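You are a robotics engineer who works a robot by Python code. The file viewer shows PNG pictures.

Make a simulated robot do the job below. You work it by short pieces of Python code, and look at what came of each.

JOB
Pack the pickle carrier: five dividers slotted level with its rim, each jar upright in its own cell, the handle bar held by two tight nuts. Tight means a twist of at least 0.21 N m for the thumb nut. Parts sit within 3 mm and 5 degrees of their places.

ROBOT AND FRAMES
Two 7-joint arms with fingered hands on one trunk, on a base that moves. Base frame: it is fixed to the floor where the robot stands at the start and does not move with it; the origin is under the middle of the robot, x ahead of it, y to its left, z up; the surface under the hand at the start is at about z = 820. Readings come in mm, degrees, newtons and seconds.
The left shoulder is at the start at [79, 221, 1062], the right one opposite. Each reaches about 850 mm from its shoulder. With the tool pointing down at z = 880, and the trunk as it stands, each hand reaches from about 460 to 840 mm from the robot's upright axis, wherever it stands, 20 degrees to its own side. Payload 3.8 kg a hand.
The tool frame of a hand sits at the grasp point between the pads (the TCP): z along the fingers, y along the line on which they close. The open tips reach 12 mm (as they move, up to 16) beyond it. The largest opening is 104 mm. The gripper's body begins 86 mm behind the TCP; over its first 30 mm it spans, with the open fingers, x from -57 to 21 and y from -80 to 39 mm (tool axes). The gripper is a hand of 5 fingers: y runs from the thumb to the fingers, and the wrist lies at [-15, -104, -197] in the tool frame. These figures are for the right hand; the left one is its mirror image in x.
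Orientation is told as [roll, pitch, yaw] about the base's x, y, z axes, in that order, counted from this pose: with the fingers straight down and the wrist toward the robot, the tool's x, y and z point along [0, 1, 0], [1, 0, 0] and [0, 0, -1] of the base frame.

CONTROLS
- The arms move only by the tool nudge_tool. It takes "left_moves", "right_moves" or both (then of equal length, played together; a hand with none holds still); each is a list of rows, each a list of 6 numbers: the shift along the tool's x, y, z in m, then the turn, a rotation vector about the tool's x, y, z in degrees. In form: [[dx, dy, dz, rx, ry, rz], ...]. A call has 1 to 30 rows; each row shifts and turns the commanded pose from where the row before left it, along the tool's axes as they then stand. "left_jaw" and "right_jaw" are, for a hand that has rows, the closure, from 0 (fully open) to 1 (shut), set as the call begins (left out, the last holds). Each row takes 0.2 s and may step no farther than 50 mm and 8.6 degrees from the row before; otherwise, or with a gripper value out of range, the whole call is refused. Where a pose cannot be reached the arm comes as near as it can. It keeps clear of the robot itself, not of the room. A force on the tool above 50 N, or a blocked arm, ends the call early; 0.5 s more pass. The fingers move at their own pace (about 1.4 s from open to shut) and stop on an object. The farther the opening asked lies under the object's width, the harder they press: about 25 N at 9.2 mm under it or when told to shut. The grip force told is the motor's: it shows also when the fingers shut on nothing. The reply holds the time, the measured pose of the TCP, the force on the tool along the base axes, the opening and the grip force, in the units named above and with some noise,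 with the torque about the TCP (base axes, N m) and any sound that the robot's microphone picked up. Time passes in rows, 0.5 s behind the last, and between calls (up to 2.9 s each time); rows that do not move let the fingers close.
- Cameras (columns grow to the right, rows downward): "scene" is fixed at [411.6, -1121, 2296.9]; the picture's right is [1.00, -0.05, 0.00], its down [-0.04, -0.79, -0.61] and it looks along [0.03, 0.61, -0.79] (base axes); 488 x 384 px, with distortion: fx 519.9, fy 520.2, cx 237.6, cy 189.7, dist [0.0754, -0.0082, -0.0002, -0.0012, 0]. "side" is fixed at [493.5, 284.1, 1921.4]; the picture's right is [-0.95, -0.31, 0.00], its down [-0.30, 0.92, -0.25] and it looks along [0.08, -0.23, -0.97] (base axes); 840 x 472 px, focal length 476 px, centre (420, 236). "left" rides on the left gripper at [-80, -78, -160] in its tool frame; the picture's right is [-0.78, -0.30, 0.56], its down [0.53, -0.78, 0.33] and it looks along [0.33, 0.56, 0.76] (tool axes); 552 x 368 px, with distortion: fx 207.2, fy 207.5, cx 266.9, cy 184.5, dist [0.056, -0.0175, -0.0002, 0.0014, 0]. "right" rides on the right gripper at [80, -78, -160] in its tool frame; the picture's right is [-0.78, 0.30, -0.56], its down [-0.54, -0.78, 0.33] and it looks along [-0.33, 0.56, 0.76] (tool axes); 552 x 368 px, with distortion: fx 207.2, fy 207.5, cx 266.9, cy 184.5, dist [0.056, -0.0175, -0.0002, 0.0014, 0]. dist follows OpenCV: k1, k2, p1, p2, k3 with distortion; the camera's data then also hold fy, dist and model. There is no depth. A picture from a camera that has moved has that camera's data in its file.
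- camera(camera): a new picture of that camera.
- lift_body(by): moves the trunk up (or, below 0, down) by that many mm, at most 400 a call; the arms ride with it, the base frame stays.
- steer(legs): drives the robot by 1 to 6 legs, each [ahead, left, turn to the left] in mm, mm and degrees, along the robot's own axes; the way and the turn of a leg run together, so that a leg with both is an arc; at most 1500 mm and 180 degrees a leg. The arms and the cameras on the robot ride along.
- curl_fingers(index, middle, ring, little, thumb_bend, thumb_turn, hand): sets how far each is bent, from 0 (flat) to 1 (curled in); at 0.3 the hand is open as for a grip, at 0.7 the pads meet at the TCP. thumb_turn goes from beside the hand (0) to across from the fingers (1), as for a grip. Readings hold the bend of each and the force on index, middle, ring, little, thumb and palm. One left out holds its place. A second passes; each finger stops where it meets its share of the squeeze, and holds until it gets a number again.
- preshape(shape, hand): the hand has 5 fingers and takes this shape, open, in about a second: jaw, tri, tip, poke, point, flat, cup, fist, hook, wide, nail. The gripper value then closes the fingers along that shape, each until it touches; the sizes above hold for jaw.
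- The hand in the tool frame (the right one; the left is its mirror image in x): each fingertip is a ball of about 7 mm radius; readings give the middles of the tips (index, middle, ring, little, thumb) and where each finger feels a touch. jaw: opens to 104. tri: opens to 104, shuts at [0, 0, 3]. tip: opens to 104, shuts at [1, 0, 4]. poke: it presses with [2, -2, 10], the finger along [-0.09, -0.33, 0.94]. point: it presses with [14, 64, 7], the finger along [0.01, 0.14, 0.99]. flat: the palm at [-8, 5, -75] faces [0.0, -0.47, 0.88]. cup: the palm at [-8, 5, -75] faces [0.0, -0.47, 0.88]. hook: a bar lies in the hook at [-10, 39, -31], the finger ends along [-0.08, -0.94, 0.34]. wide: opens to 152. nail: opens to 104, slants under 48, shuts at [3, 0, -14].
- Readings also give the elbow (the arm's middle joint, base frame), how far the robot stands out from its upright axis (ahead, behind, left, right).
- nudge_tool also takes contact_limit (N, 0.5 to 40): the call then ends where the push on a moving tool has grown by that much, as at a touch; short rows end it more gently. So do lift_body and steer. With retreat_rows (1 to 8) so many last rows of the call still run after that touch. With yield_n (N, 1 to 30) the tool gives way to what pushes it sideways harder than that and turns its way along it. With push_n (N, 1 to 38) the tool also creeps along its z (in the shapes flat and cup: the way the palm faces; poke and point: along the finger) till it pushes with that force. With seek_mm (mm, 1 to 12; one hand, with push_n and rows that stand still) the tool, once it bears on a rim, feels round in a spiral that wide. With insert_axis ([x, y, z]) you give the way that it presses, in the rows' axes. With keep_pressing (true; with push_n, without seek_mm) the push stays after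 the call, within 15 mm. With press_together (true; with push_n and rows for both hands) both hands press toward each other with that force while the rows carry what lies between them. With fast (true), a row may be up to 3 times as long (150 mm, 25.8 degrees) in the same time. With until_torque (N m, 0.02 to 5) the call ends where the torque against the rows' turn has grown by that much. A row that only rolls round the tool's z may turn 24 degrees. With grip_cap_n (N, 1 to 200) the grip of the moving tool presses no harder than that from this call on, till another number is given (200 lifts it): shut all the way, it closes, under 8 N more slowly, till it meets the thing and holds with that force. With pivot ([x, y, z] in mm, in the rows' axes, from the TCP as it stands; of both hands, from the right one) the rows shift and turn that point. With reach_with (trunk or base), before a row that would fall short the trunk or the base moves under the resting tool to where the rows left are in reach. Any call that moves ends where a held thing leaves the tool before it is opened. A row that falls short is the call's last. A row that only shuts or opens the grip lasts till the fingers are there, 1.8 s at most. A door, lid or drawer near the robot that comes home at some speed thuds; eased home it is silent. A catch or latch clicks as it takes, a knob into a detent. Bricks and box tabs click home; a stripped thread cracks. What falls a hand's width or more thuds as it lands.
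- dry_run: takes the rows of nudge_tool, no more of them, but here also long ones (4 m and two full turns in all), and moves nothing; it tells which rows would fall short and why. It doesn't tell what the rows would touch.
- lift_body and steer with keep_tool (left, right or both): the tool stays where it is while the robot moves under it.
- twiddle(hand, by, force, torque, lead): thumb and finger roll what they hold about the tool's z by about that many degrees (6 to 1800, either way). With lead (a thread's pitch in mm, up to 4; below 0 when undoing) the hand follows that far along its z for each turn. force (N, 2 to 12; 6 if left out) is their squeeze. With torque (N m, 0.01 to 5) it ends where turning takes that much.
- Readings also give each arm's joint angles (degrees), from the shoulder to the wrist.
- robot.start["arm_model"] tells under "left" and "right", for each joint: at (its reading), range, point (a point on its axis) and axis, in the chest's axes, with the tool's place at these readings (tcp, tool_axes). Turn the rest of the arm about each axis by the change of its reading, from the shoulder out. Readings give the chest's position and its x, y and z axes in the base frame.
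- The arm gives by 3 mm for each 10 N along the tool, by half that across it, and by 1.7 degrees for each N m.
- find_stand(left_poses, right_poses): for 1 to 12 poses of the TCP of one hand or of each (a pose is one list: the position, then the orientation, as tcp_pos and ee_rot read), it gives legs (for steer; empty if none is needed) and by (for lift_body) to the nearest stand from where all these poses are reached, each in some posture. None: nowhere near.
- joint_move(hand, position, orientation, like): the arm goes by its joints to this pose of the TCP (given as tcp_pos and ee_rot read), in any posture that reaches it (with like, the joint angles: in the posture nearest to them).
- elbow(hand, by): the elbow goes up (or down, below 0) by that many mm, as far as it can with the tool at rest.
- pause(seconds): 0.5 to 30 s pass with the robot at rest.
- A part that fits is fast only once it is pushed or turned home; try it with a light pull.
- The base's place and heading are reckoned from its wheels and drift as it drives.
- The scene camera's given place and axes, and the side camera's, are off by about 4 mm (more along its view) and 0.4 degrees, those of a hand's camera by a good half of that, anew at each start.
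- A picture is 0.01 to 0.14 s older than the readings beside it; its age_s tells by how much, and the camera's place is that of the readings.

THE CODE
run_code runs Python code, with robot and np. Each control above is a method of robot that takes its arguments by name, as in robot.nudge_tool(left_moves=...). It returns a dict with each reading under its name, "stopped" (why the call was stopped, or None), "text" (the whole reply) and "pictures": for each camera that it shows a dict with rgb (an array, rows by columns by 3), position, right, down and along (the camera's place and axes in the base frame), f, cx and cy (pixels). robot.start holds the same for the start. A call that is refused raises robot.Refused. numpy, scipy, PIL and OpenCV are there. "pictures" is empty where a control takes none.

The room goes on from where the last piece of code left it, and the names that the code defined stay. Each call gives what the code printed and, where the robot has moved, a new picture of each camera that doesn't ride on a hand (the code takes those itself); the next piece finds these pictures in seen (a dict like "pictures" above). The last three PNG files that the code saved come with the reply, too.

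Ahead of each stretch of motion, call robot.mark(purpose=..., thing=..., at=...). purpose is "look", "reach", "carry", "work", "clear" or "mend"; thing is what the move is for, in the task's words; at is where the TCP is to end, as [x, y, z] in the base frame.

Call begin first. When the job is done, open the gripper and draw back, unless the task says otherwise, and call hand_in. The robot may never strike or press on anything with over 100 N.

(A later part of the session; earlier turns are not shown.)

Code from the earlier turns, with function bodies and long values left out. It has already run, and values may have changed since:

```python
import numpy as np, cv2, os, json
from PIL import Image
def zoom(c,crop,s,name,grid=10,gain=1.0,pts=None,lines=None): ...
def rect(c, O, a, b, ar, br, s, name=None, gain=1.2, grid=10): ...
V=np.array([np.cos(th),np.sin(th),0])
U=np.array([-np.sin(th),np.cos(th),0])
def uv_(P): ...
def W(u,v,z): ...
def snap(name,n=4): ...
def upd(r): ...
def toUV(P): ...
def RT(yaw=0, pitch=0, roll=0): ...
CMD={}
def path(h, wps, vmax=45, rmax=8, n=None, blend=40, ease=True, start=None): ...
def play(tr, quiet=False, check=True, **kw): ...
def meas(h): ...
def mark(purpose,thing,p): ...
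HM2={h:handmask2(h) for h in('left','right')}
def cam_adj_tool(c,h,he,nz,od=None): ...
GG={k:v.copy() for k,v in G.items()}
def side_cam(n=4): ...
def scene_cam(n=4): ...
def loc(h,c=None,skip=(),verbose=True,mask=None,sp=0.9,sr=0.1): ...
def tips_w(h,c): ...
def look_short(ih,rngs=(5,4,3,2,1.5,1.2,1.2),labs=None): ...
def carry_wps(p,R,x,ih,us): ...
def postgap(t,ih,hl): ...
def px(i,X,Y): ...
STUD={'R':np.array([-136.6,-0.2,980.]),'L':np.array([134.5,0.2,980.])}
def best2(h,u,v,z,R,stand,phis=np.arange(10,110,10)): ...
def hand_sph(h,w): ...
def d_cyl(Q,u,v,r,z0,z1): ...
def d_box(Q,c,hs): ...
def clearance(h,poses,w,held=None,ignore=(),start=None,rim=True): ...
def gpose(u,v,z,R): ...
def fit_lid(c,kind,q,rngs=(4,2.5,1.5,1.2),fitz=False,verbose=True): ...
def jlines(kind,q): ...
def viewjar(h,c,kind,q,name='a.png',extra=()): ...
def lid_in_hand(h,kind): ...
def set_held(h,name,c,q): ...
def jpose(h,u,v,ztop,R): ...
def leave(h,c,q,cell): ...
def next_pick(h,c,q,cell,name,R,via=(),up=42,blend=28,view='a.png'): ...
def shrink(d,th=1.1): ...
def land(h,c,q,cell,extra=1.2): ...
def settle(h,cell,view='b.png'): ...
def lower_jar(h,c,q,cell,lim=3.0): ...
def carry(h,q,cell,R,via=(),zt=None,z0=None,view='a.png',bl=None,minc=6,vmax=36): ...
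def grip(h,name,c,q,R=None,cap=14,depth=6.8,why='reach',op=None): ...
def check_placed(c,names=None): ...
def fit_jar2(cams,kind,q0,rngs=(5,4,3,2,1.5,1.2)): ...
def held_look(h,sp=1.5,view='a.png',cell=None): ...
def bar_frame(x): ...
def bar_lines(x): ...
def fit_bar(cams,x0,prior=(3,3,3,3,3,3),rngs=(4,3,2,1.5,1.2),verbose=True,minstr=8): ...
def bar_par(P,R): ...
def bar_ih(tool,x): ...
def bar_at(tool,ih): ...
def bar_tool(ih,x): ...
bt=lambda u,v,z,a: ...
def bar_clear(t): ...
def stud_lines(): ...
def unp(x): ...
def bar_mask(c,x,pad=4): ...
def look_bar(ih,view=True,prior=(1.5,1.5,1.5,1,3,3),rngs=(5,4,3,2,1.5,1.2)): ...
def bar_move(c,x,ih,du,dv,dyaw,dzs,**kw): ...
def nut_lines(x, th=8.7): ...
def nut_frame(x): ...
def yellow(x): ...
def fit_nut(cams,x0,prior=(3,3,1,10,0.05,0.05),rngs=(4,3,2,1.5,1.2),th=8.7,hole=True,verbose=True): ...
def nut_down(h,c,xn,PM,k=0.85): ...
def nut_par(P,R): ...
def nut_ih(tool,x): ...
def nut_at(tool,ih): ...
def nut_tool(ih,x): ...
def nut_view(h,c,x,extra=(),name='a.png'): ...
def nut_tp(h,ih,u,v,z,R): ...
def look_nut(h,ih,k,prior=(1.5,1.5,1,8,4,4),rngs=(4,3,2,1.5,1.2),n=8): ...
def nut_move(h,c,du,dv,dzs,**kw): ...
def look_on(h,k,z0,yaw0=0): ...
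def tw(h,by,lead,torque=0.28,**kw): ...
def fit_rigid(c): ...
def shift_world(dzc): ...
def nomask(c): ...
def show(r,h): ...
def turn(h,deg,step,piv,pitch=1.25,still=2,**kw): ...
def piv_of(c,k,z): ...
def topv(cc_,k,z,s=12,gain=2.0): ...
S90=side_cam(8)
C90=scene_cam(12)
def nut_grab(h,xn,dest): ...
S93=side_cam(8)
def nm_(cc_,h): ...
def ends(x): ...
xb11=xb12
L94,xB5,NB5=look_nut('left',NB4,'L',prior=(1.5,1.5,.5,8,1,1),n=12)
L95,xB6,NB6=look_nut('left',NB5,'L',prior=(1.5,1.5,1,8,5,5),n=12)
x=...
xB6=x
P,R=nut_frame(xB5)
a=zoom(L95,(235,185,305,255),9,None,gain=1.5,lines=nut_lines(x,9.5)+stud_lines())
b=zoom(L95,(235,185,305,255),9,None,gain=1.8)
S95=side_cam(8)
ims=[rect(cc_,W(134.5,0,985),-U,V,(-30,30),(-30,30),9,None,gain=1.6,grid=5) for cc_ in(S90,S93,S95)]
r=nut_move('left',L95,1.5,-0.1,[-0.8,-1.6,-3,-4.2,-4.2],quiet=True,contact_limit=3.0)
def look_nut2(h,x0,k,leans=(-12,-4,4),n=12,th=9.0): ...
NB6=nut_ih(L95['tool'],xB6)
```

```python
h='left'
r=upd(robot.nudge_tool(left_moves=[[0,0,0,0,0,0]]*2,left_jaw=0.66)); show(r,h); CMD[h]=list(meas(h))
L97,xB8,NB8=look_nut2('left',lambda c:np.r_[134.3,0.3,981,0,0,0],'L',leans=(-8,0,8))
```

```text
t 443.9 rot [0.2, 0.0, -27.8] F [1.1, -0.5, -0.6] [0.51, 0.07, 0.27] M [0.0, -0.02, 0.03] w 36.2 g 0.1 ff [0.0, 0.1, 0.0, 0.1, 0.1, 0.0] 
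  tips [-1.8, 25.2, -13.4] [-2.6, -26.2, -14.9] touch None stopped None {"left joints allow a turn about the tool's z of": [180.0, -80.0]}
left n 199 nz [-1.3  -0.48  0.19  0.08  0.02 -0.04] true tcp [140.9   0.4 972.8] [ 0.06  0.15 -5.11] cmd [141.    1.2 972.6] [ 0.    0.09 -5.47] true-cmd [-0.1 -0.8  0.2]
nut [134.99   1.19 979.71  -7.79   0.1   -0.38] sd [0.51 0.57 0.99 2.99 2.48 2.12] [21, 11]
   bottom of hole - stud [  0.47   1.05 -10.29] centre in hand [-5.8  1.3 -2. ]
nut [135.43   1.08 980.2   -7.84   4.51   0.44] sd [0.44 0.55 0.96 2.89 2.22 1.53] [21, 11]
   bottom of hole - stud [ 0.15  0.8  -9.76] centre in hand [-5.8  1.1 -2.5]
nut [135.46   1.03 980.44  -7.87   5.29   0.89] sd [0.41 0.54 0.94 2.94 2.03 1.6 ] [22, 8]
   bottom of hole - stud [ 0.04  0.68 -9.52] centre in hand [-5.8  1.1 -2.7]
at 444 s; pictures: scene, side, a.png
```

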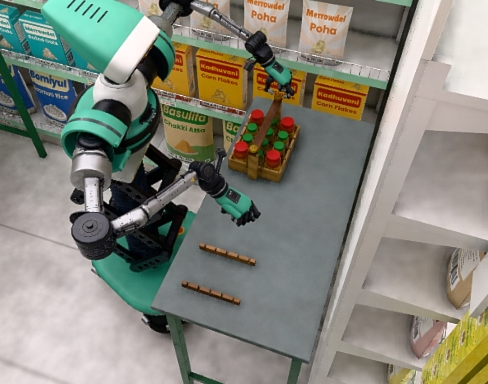

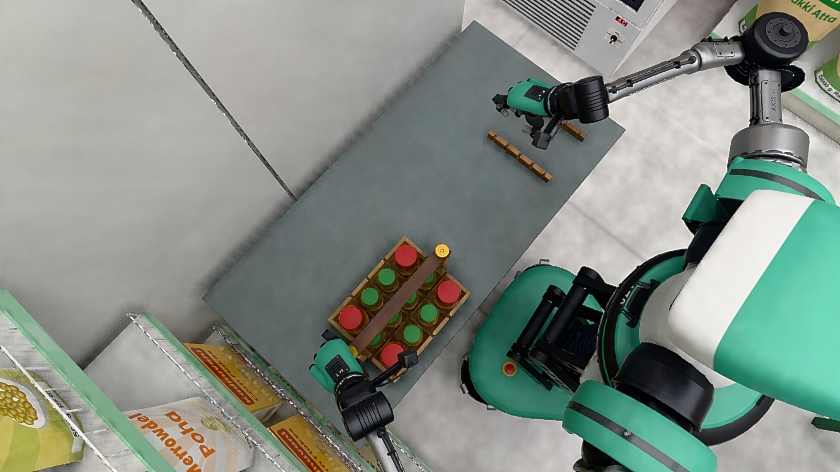

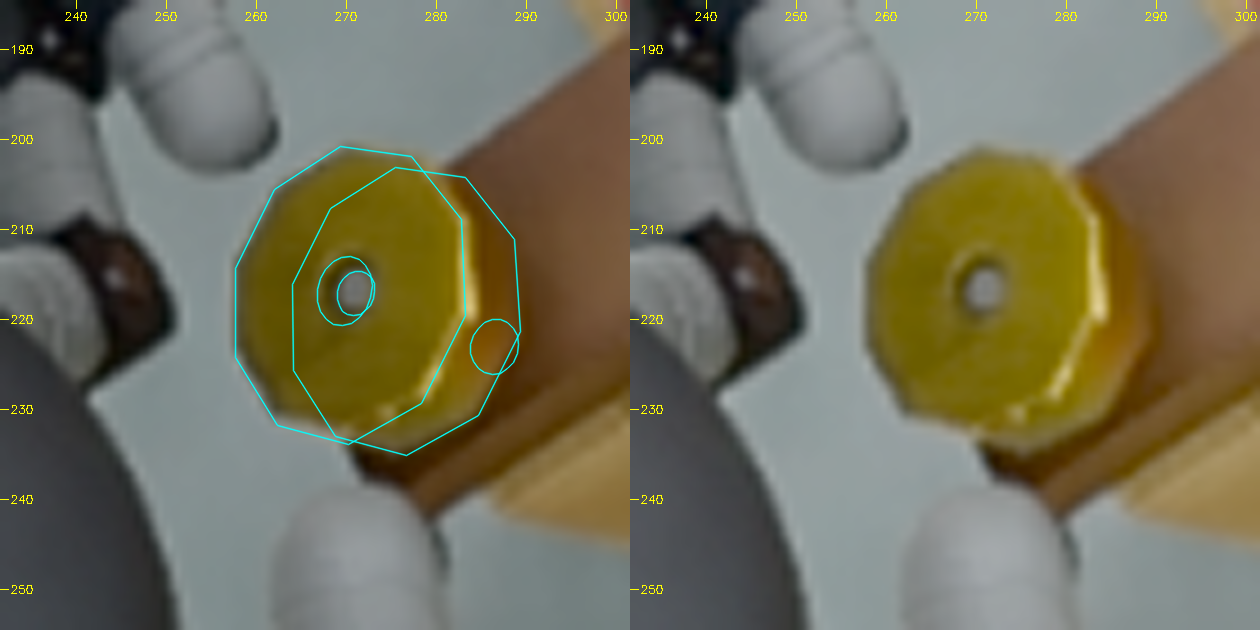

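```python
def look_on(h,k,z0,yaw0=0,n=10):
    raw=snap(h,n); c0=cam_adj_tool(raw,h,GG[h],np.zeros(6),GG['od']); c=loc(h,c=raw,mask=HM2[h]|bar_mask(c0,xb11),sp=1.5,sr=0.15)
    xs_=[fit_nut([c],np.r_[STUD[k][:2],z0,yaw0+y,0,0],prior=(.4,.4,3,15,1,1),hole=False,verbose=False) for y in(0,12,24)]
    x=xs_[0]; print('nut',np.round(xs_,1).tolist()); tp=toUV(tips_w(h,c)[[0,4]]); print('tips - nut top',np.round(tp-np.r_[STUD[k][:2],x[2]],1).tolist())
    cr=(225,180,305,260) if h=='right' else (229,180,309,260)
    a=zoom(c,cr,8,None,gain=1.6,lines=nut_lines(x)[:2]+stud_lines()); b=zoom(c,cr,8,None,gain=1.9); Image.fromarray(np.hstack([a,b])).save('a.png')
    return c,x
h='left'; PMl=np.array([-2.6,-1.2,-14.6])
x=fit_nut([L97],np.r_[STUD['L'][:2],981,-8,0,0],prior=(.4,.4,3,15,1,1),hole=False)
CMD[h]=list(L97['tool']); p0,R0=CMD[h]; tg=W(134.6,0.4,977.8)-R0@PMl; d=tg-p0; d[:2]*=0.8; print(uv_(tg))
mark('work','second thumb nut',tg)
r=play({h:[(p0+d*[a,a,b],R0) for a,b in((.6,.3),(1,.75),(1,1))]},quiet=True); show(r,h)
L98,xB9=look_on(h,'L',981,-20)
```

```text
nut [134.42   0.41 980.85  -8.38   0.15  -0.32] sd [0.28 0.29 0.54 2.87 0.95 0.93] [21]
[137.1   1.8 963.2]
t 444.9 rot [0.2, 0.0, -27.8] F [0.0, 0.0, -0.5] None M [-0.02, -0.02, -0.04] w 36.2 g 0.1 ff [0.1, 0.0, 0.0, 0.0, 0.0, 0.0] 
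  tips [-1.8, 25.2, -13.4] [-2.6, -26.2, -14.9] touch None stopped None {"left joints allow a turn about the tool's z of": [180.0, -80.0]}
left n 193 nz [-0.47 -1.03  0.04  0.07 -0.    0.  ] true tcp [138.5   0.8 962.4] [ 0.11  0.14 -5.07] cmd [137.9   1.5 963.2] [ 0.06  0.15 -5.11] true-cmd [ 0.6 -0.7 -0.8]
nut [[134.4, 0.4, 980.7, -9.1, 0.2, -0.4], [134.4, 0.4, 980.7, -8.2, 0.1, -0.4], [134.4, 0.4, 980.7, -7.4, 0.1, -0.4]]
tips - nut top [[-0.1, 25.5, -5.0], [3.7, -25.7, -3.3]]
at 445 s; pictures: scene, side, a.png
```

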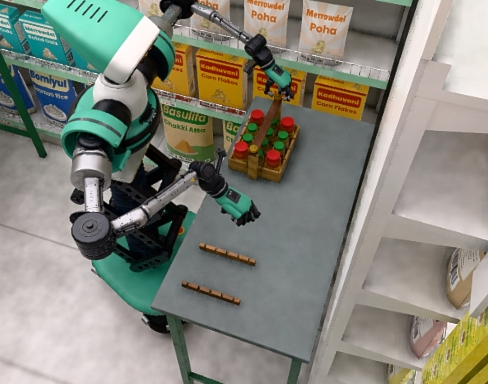

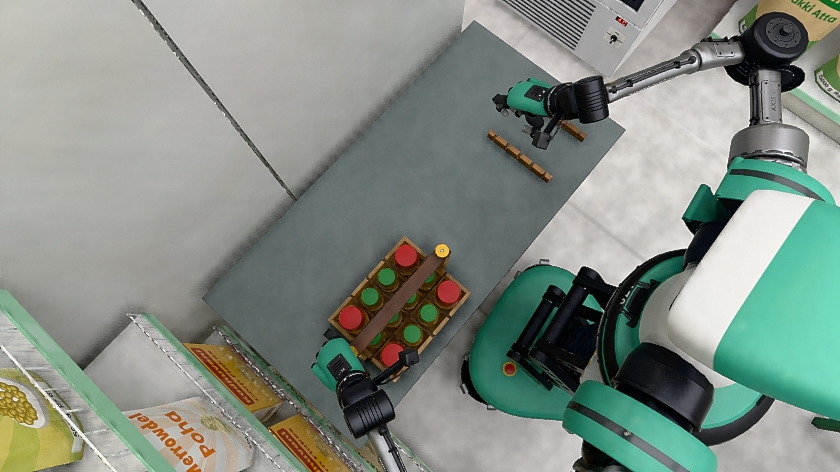

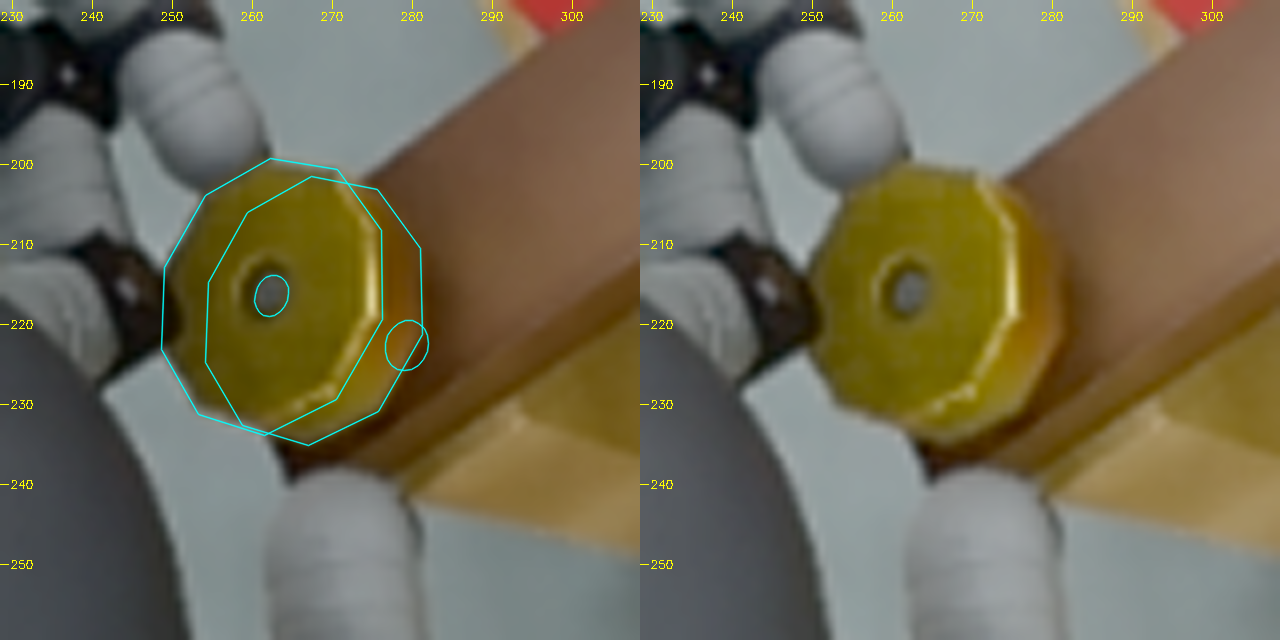

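```python
r=upd(robot.twiddle(hand='left',by=900,lead=1.5)); CMD['left']=list(meas('left')); show(r,'left'); print(r['text'][r['text'].find('fingers rolled'):])
L99,xB10=look_on('left','L',978,-20)
```

```text
t 489.3 rot [0.2, 0.0, -27.8] F [0.0, -0.5, -0.7] [0.48, 0.63, 0.2] M [0.05, 0.01, -0.02] w 28.7 g 0.1 ff [0.1, 0.0, 0.1, 0.0, 0.0, 0.0] 
  tips [-7.9, 22.1, -12.8] [4.2, -21.0, -14.8] touch None stopped it turns too hard, or the strokes slip, at about 0.18 N m {'fingers rolled': 682.0, 'strokes': 21}
fingers rolled: 682.0
strokes: 21
stopped: it turns too hard, or the strokes slip, at about 0.18 N m
left n 189 nz [-1.29 -0.84 -0.03  0.07 -0.01 -0.07] true tcp [137.6   1.1 959.3] [ 0.09  0.13 -5.08] cmd [138.1   1.6 959.3] [ 0.02  0.1  -5.42] true-cmd [-0.5 -0.5  0. ]
nut [[134.2, 0.4, 978.4, -22.0, -0.0, -0.2], [134.3, 0.2, 978.8, -7.0, -0.0, 0.0], [134.2, 0.4, 978.4, 13.4, 0.0, -0.3]]
tips - nut top [[-6.7, 22.2, -6.3], [9.2, -19.6, -4.2]]
at 489 s; pictures: scene, side, a.png
```

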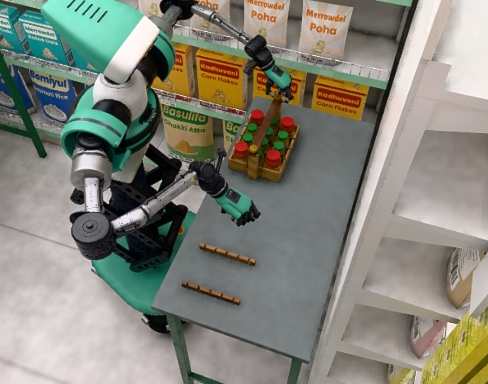

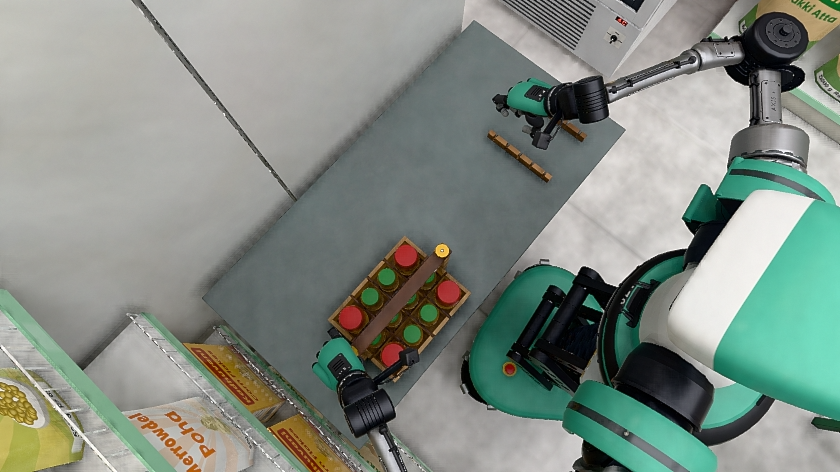

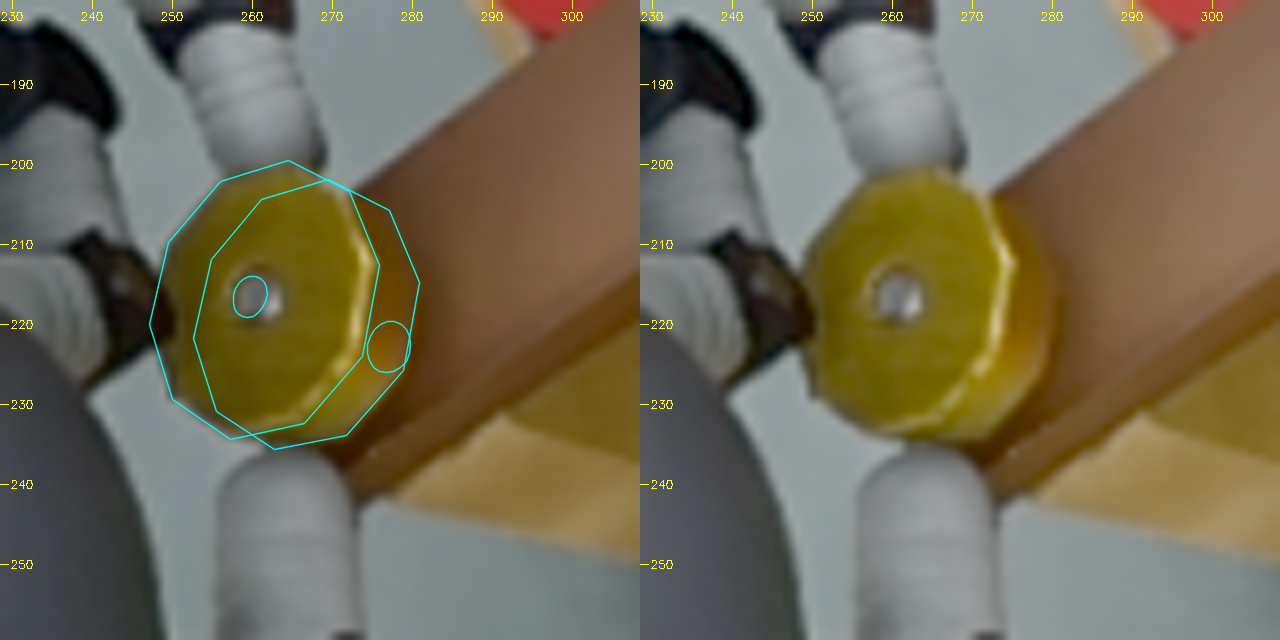

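```python
h='left'
CMD[h]=list(L99['tool']); p0,R0=CMD[h]; R1=RT(13); tg=W(134.2,0.3,976.5)-R1@PMl; print(uv_(tg),uv_(p0))
tr=path(h,[(tg,R1)],rmax=8)
r=play({h:tr},quiet=True,left_jaw=0.68); show(r,h)
L100,xB11=look_on(h,'L',978.4,2)
```

```text
[137.    0.9 961.9] [137.6   1.1 959.3]
t 490.4 rot [-0.1, -0.1, -9.9] F [0.3, 0.0, 0.4] None M [-0.02, -0.02, 0.02] w 32.5 g 0.1 ff [0.1, 0.1, 0.0, 0.0, 0.0, 0.1] 
  tips [-2.3, 23.3, -12.7] [-1.6, -24.7, -14.9] touch None stopped None {"left joints allow a turn about the tool's z of": [200.0, -60.0]}
left n 167 nz [-0.94 -0.53  0.16  0.01 -0.   -0.09] true tcp [136.7   2.1 963. ] [-0.23 -0.05 12.92] cmd [137.    0.9 961.9] [ 0.  0. 13.] true-cmd [-0.3  1.2  1.1]
nut [[134.5, 0.3, 978.2, 6.7, 0.0, -0.3], [134.4, 0.4, 978.3, 15.7, -0.0, -0.3], [134.4, 0.4, 978.3, 17.8, -0.0, -0.2]]
tips - nut top [[5.2, 25.1, -2.4], [-4.8, -21.8, -0.3]]
at 490 s; pictures: scene, side, a.png
```

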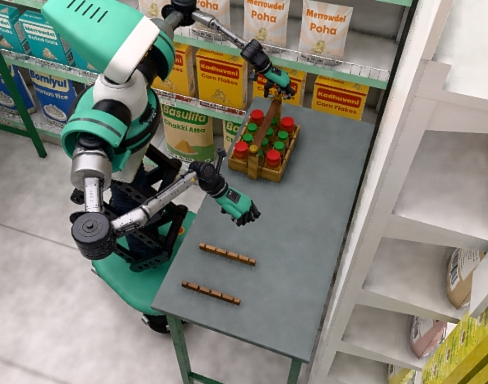

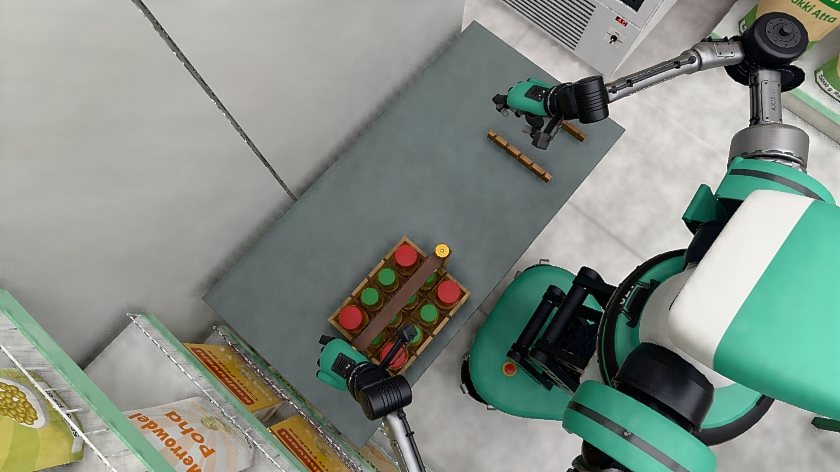

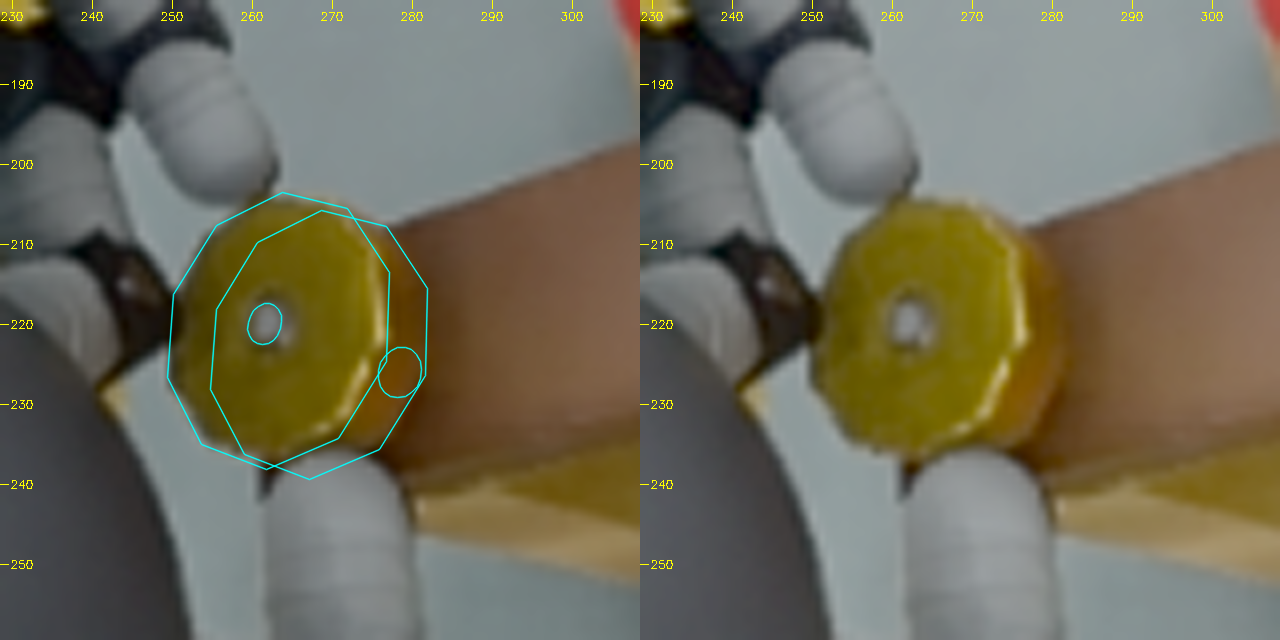

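```python
h='left'
r=nut_move(h,L100,0,-1.0,[-1.2,-1.6],quiet=True)
r=upd(robot.nudge_tool(left_moves=[[0,0,0,0,0,0]]*2,left_jaw=1.0,grip_cap_n=14)); show(r,h)
L101,xB12=look_on(h,'L',978.3,2)
```

```text
t 492.5 rot [-0.1, -0.1, -9.9] F [-1.3, 3.4, 0.5] [-0.43, 1.35, 0.39] M [-0.06, -0.02, 0.0] w 20.1 g 14.3 ff [12.3, 0.1, 0.0, 0.0, 14.0, 0.1] 
  tips [-2.8, 17.2, -14.0] [-1.8, -19.7, -15.0] touch [[-4.4, 12.9, -14.2], None, None, None, [-4.6, -15.0, -14.6]] stopped None {"left joints allow a turn about the tool's z of": [200.0, -60.0]}
left n 168 nz [-0.15 -0.46  1.04  0.03  0.02 -0.06] true tcp [138.    0.9 960.9] [-0.17 -0.07 12.93] cmd [136.7   1.1 961.4] [-0.23 -0.05 12.92] true-cmd [ 1.3 -0.2 -0.5]
nut [[134.5, 0.4, 978.6, 9.6, 0.1, -0.3], [134.5, 0.5, 978.4, 14.8, 0.1, -0.4], [134.4, 0.4, 978.4, 15.6, -0.0, -0.4]]
tips - nut top [[4.7, 18.1, -3.6], [-2.6, -18.1, -2.7]]
at 492 s; pictures: scene, side, a.png
```

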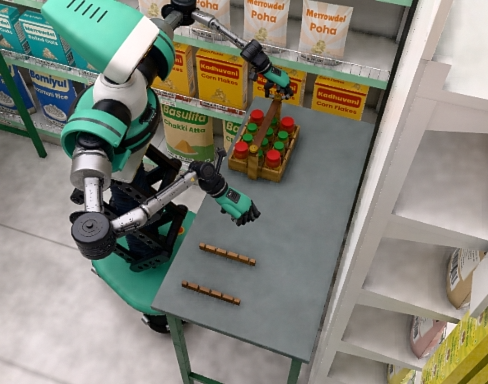

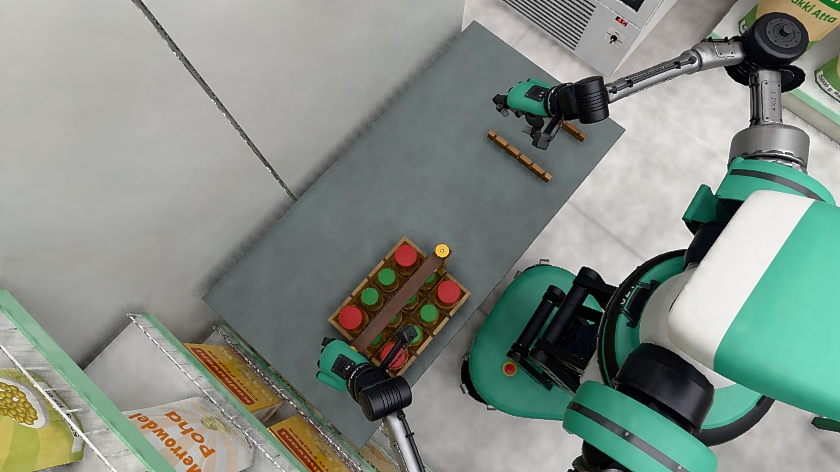

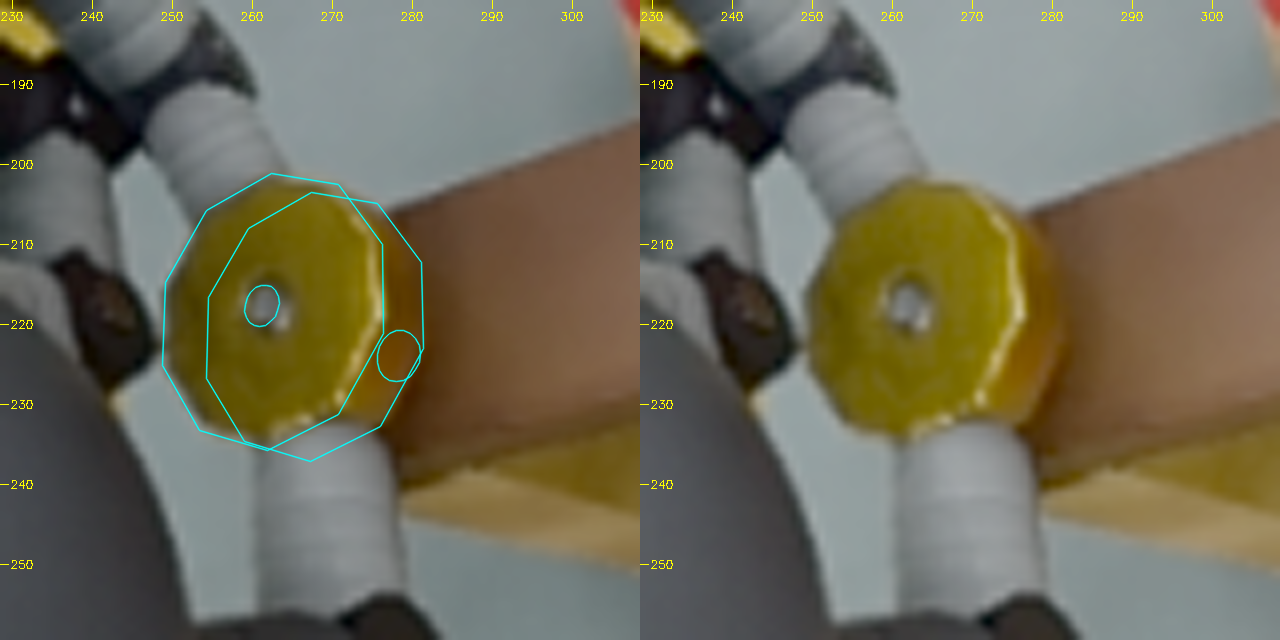

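```python
pv=piv_of(L101,'L',975); print(pv)
r=turn('left',30,3.75,pv,pitch=1.25,until_torque=0.22)
L102,xB13=look_on('left','L',978.3,-24)
def topv(cc_,k,z,s=12,gain=2.0):
    im=rect(cc_,W(STUD[k][0],STUD[k][1],z),-U,V,(-20,20),(-20,20),s,None,gain=gain,grid=0)
    for a in range(0,360,18):
        p=(int(240-190*np.sin(np.radians(a))),int(240-190*np.cos(np.radians(a)))); q=(int(240-205*np.sin(np.radians(a))),int(240-205*np.cos(np.radians(a)))); cv2.line(im,p,q,(0,255,255),1)
    return im
Image.fromarray(np.hstack([topv(cc_,'L',978.4) for cc_ in(L100,L101,L102)])).save('b.png')
```

```text
[ -3.29952718  -1.44973249 -14.0824295 ]
t 494.6 rot [-0.1, -0.4, -39.7] F [2.9, 4.1, 0.9] [2.49, 3.79, 0.62] M [-0.05, 0.01, 0.08] w 19.6 g 13.7 ff [14.1, 0.0, 0.1, 0.0, 14.4, 0.0] 
  tips [-2.5, 17.0, -12.8] [-2.5, -18.7, -14.4] touch [[-4.0, 12.9, -13.5], None, None, None, [-4.8, -14.3, -15.4]] stopped None {"left joints allow a turn about the tool's z of": [170.0, -90.0]}
left n 211 nz [-1.71  1.24  1.21  0.1  -0.02 -0.05] true tcp [137.2   2.3 961.1] [ -0.08  -0.47 -16.86] cmd [135.8   4.  959.8] [ -0.17  -0.52 -17.21] true-cmd [ 1.4 -1.7  1.3]
nut [[134.4, 0.3, 978.4, -13.4, -0.0, -0.1], [134.4, 0.3, 978.5, -12.5, -0.0, -0.1], [134.3, 0.3, 978.5, -11.8, -0.1, -0.1]]
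tips - nut top [[-4.6, 17.6, -4.4], [5.7, -16.6, -3.1]]
at 495 s; pictures: scene, side, a.png, b.png
```

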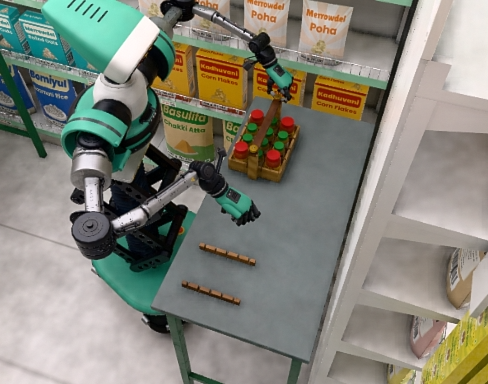

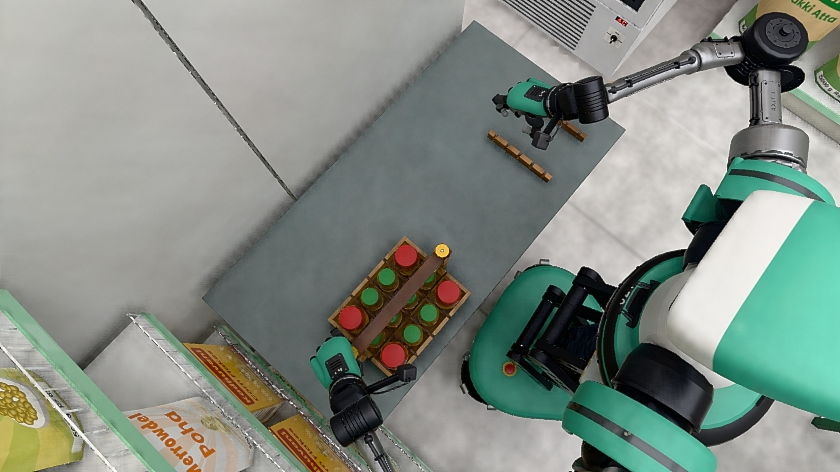

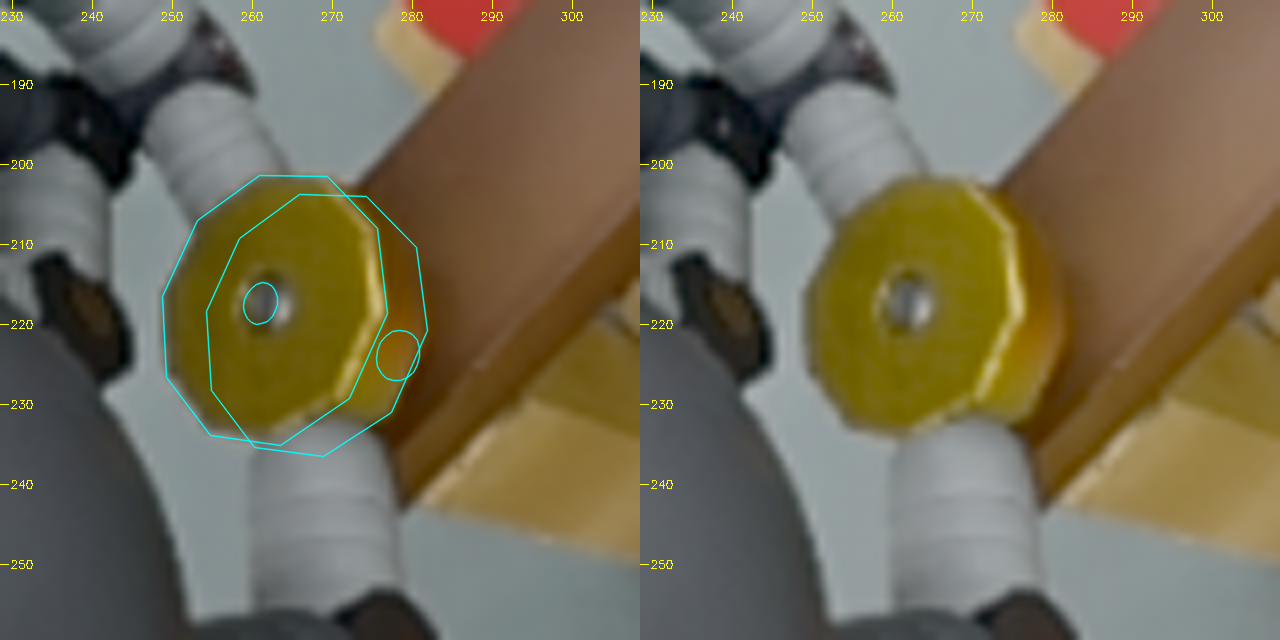

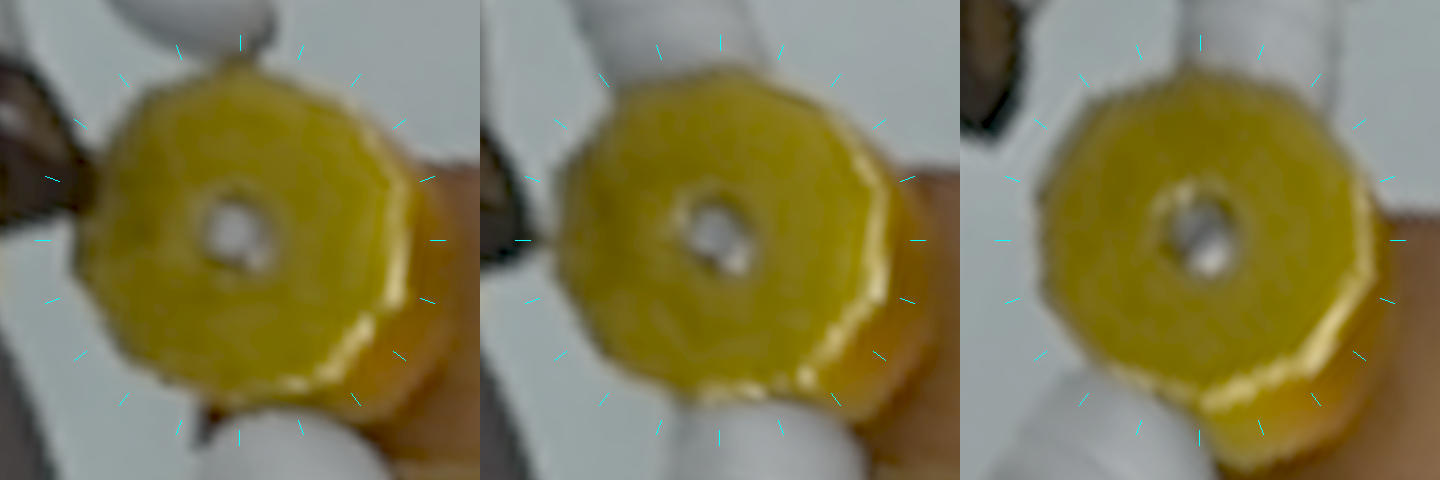

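```python
h='left'
r=upd(robot.nudge_tool(left_moves=[[0,0,0,0,0,0],[0,0,-0.0012,0,0,0]],left_jaw=0.71)); show(r,h); CMD[h]=list(meas(h))
L103,xB14=look_on('left','L',978.3,-24)
```

```text
t 497.0 rot [-0.1, -0.3, -39.7] F [-0.2, 0.4, 0.6] None M [-0.03, 0.04, -0.01] w 30.9 g 0.0 ff [0.0, 0.1, 0.0, 0.0, 0.0, 0.1] 
  tips [-1.5, 23.7, -14.4] [-2.0, -23.6, -15.0] touch None stopped None {"left joints allow a turn about the tool's z of": [170.0, -90.0]}
left n 210 nz [-0.42  0.92 -0.    0.09 -0.01 -0.07] true tcp [135.    1.4 962.2] [ -0.07  -0.27 -16.91] cmd [133.5   1.8 962.2] [ -0.14  -0.32 -17.25] true-cmd [ 1.5 -0.4  0. ]
nut [[134.2, 0.5, 978.4, -14.9, 0.3, -0.3], [134.2, 0.4, 978.4, -13.8, 0.3, -0.3], [134.2, 0.4, 978.5, -9.3, 0.2, -0.3]]
tips - nut top [[-7.8, 23.4, -1.7], [5.5, -22.0, -1.3]]
at 497 s; pictures: scene, side, a.png
```

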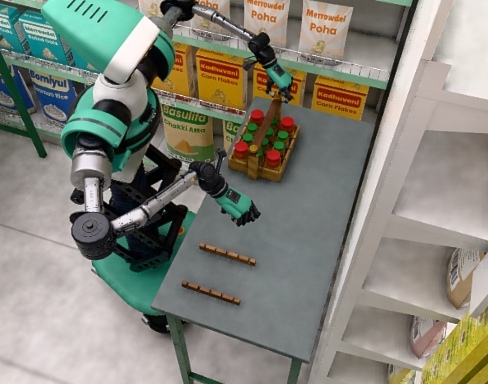

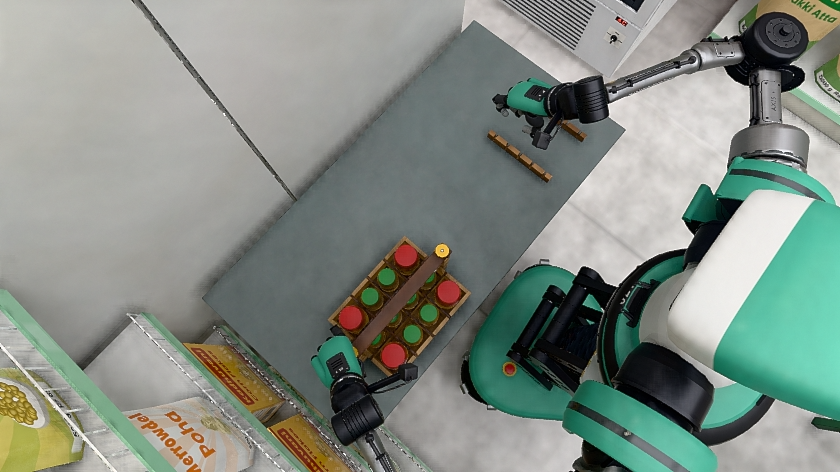

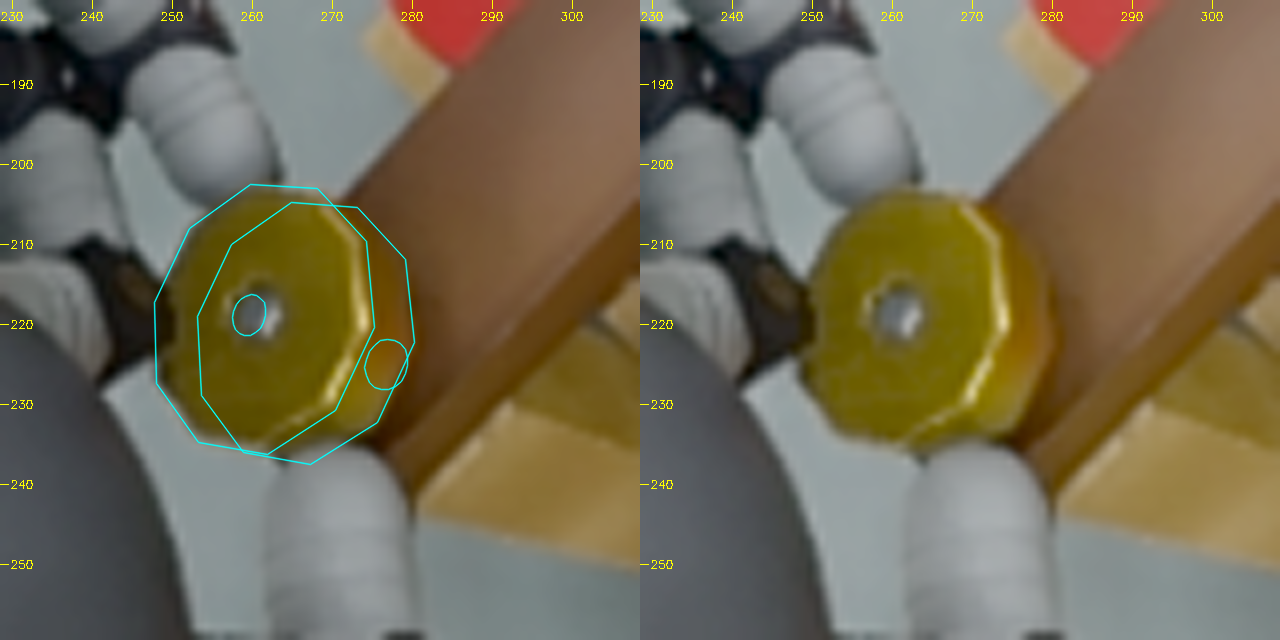

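```python
h='left'
r=upd(robot.nudge_tool(left_moves=[[0.0014,0,0,0,0,0],[0.0006,0,0,0,0,0]])); CMD[h]=list(meas(h))
c_=loc(h,c=snap(h,6),mask=HM2[h]|bar_mask(L103,xb11),sp=1.5,sr=0.15); pv=piv_of(c_,'L',978.4); print(pv)
assert -4.8<pv[0]<-1.8 and -17.3<pv[2]<-15
r=upd(robot.twiddle(hand='left',by=720,lead=1.15)); CMD['left']=list(meas('left')); show(r,'left'); print(r['text'][r['text'].find('fingers rolled'):])
L104,xB15=look_on('left','L',977,-24)
```

```text
left n 212 nz [-2.49  0.35 -0.13  0.04  0.01  0.02] true tcp [137.4   1.6 962.5] [ -0.08  -0.24 -16.91] cmd [137.2   3.8 962.6] [ -0.11  -0.27 -17.34] true-cmd [ 0.2 -2.2 -0.1]
[ -3.21564477  -0.42457764 -15.90376378]
t 567.6 rot [0.4, -0.3, -153.9] F [0.8, 0.5, -0.2] [0.35, -2.2, -0.22] M [0.02, 0.01, -0.01] w 30.4 g 0.1 ff [0.1, 0.1, 0.0, 0.0, 0.0, 0.0] 
  tips [-2.0, 22.6, -13.5] [-2.0, -23.6, -15.0] touch None stopped None {'fingers rolled': 679.0, 'strokes': 21}
fingers rolled: 679.0
strokes: 21
left n 56 nz [ 0.55  0.43 -0.16 -0.03 -0.01 -0.08] true tcp [128.3   6.4 960.4] [   0.43   -0.29 -131.04] cmd [127.    5.8 960.6] [   0.4    -0.28 -131.37] true-cmd [ 1.3  0.7 -0.1]
nut [[134.5, 0.1, 975.7, -13.9, -0.1, 0.0], [134.5, 0.1, 976.1, -0.7, 0.1, 0.1], [134.6, 0.3, 973.2, 0.7, -0.2, 0.0]]
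tips - nut top [[-21.9, -10.1, -1.7], [13.0, 20.2, -0.4]]
at 568 s; pictures: scene, side, a.png
```

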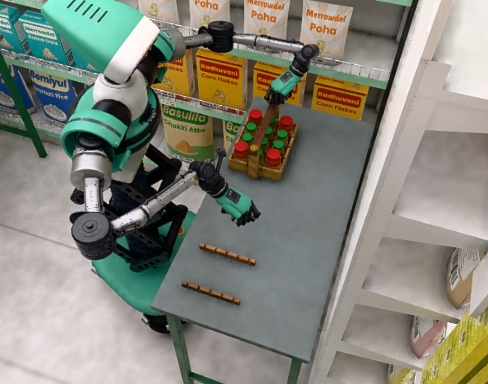

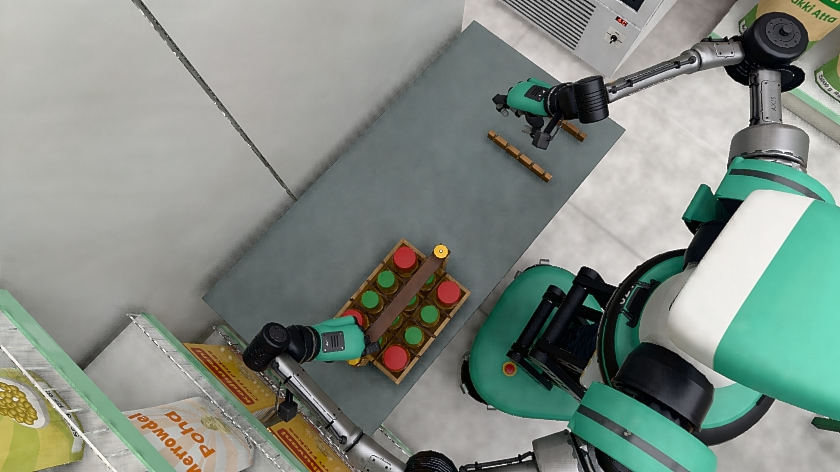

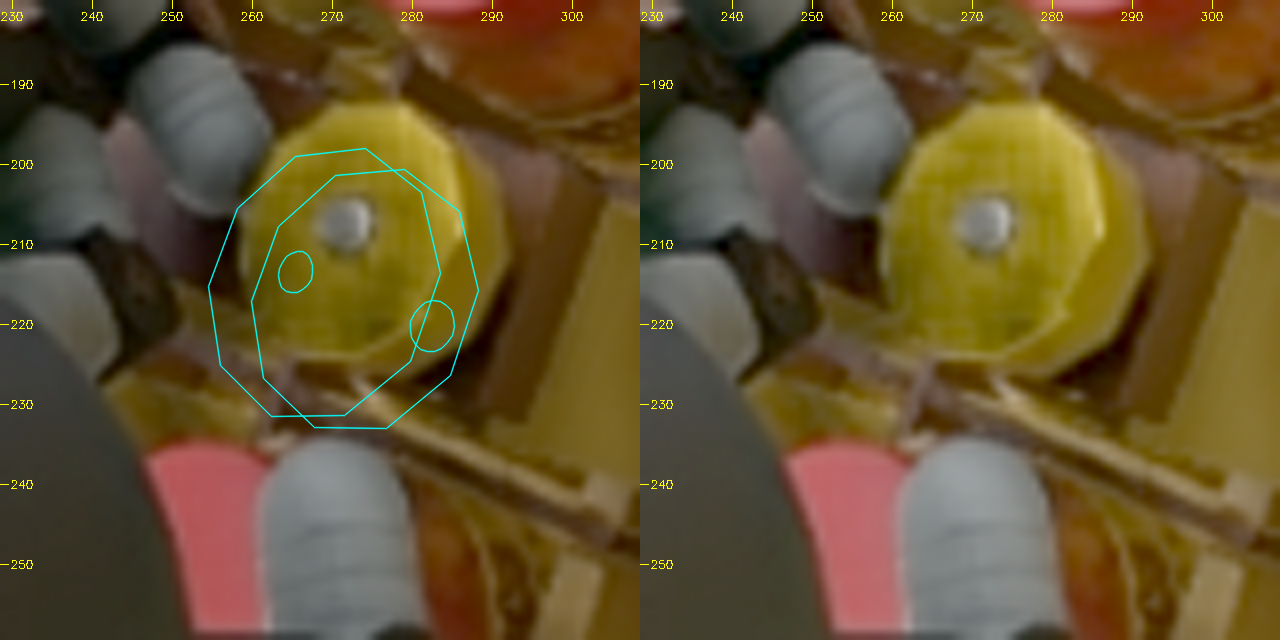

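```python
print(r['text'])
S104=side_cam(8); C104=scene_cam(8)
print(fit_rigid(S104))
Image.fromarray(cv2.resize(L104['rgb'],None,fx=2,fy=2,interpolation=cv2.INTER_CUBIC)).save('l.png')
ims=[rect(cc_,W(0,0,905),-U,V,(-190,190),(-130,130),2.2,None,gain=1.4,grid=20) for cc_ in(S90,S104)]
Image.fromarray(np.hstack(ims)).save('a.png')
Image.fromarray(np.hstack([zoom(C104,(150,0,390,200),4,None,grid=0),zoom(C90,(150,0,390,200),4,None,grid=0)])).save('b.png')
print(uv_(r['left_elbow']),uv_(np.array(L104['position'])))
```

```text
t: 567.6
left_tcp_pos: [627.0, 312.3, 961.4]
left_ee_rot: [0.4, -0.3, -153.9]
left_wrist_force: [0.8, 0.5, -0.2]
left_mean force: [0.35, -2.2, -0.22]
left_moment: [0.02, 0.01, -0.01]
left_grip_width: 30.4
left_grip_force: 0.1
left_shape: nail
left_bend: [0.7, 0.93, 0.95, 0.96, 0.5, 1.0]
left_finger forces: [0.1, 0.1, 0.0, 0.0, 0.0, 0.0]
left_fingertips: [[-2.0, 22.6, -13.5], [9.6, -2.9, -48.2], [25.0, -8.0, -54.9], [37.2, -8.1, -61.5], [-2.0, -23.6, -15.0]]
left_joint angles: [73.0, 51.5, -61.2, 66.2, 105.7, -115.1, -118.6]
left_elbow: [422.6, 467.0, 1142.3]
right_tcp_pos: [455.7, -233.4, 1007.1]
right_ee_rot: [0.2, 0.1, -23.5]
right_wrist_force: [0.1, 1.0, 0.7]
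right_mean force: [-0.16, -0.2, 0.0]
right_moment: [-0.02, -0.01, -0.01]
right_grip_width: 40.4
right_grip_force: 0.1
right_shape: nail
right_bend: [0.65, 0.93, 0.95, 0.96, 0.44, 1.0]
right_finger forces: [0.1, 0.0, 0.1, 0.1, 0.0, 0.0]
right_fingertips: [[2.2, 26.7, -14.3], [-9.2, -4.4, -46.7], [-25.0, -7.2, -56.5], [-35.3, -8.1, -62.2], [1.1, -26.9, -15.2]]
right_joint angles: [90.7, 73.3, -85.4, 130.7, 55.4, -76.1, 68.7]
right_elbow: [88.1, -397.1, 1198.6]
trunk travel left (down, up): [-278.0, 179.0]
robot x, y, heading: [79.8, 114.8, -16.1]
stands out: [610.0, 359.0, 500.0, 559.0]
chest position: [77.8, 115.5, 1206.7]
chest axes: [[0.9572, -0.2766, -0.0854], [0.2776, 0.9607, 0.0], [0.082, -0.0237, 0.9963]]
fingers rolled: 679.0
strokes: 21
(array([ 1.77853737, -2.52296659,  1.18254878]), 198)
[ 192.1 -241.6 1142.3] [ 241.1   -3.6 1118.2]
at 568 s; pictures: l.png, a.png, b.png
```

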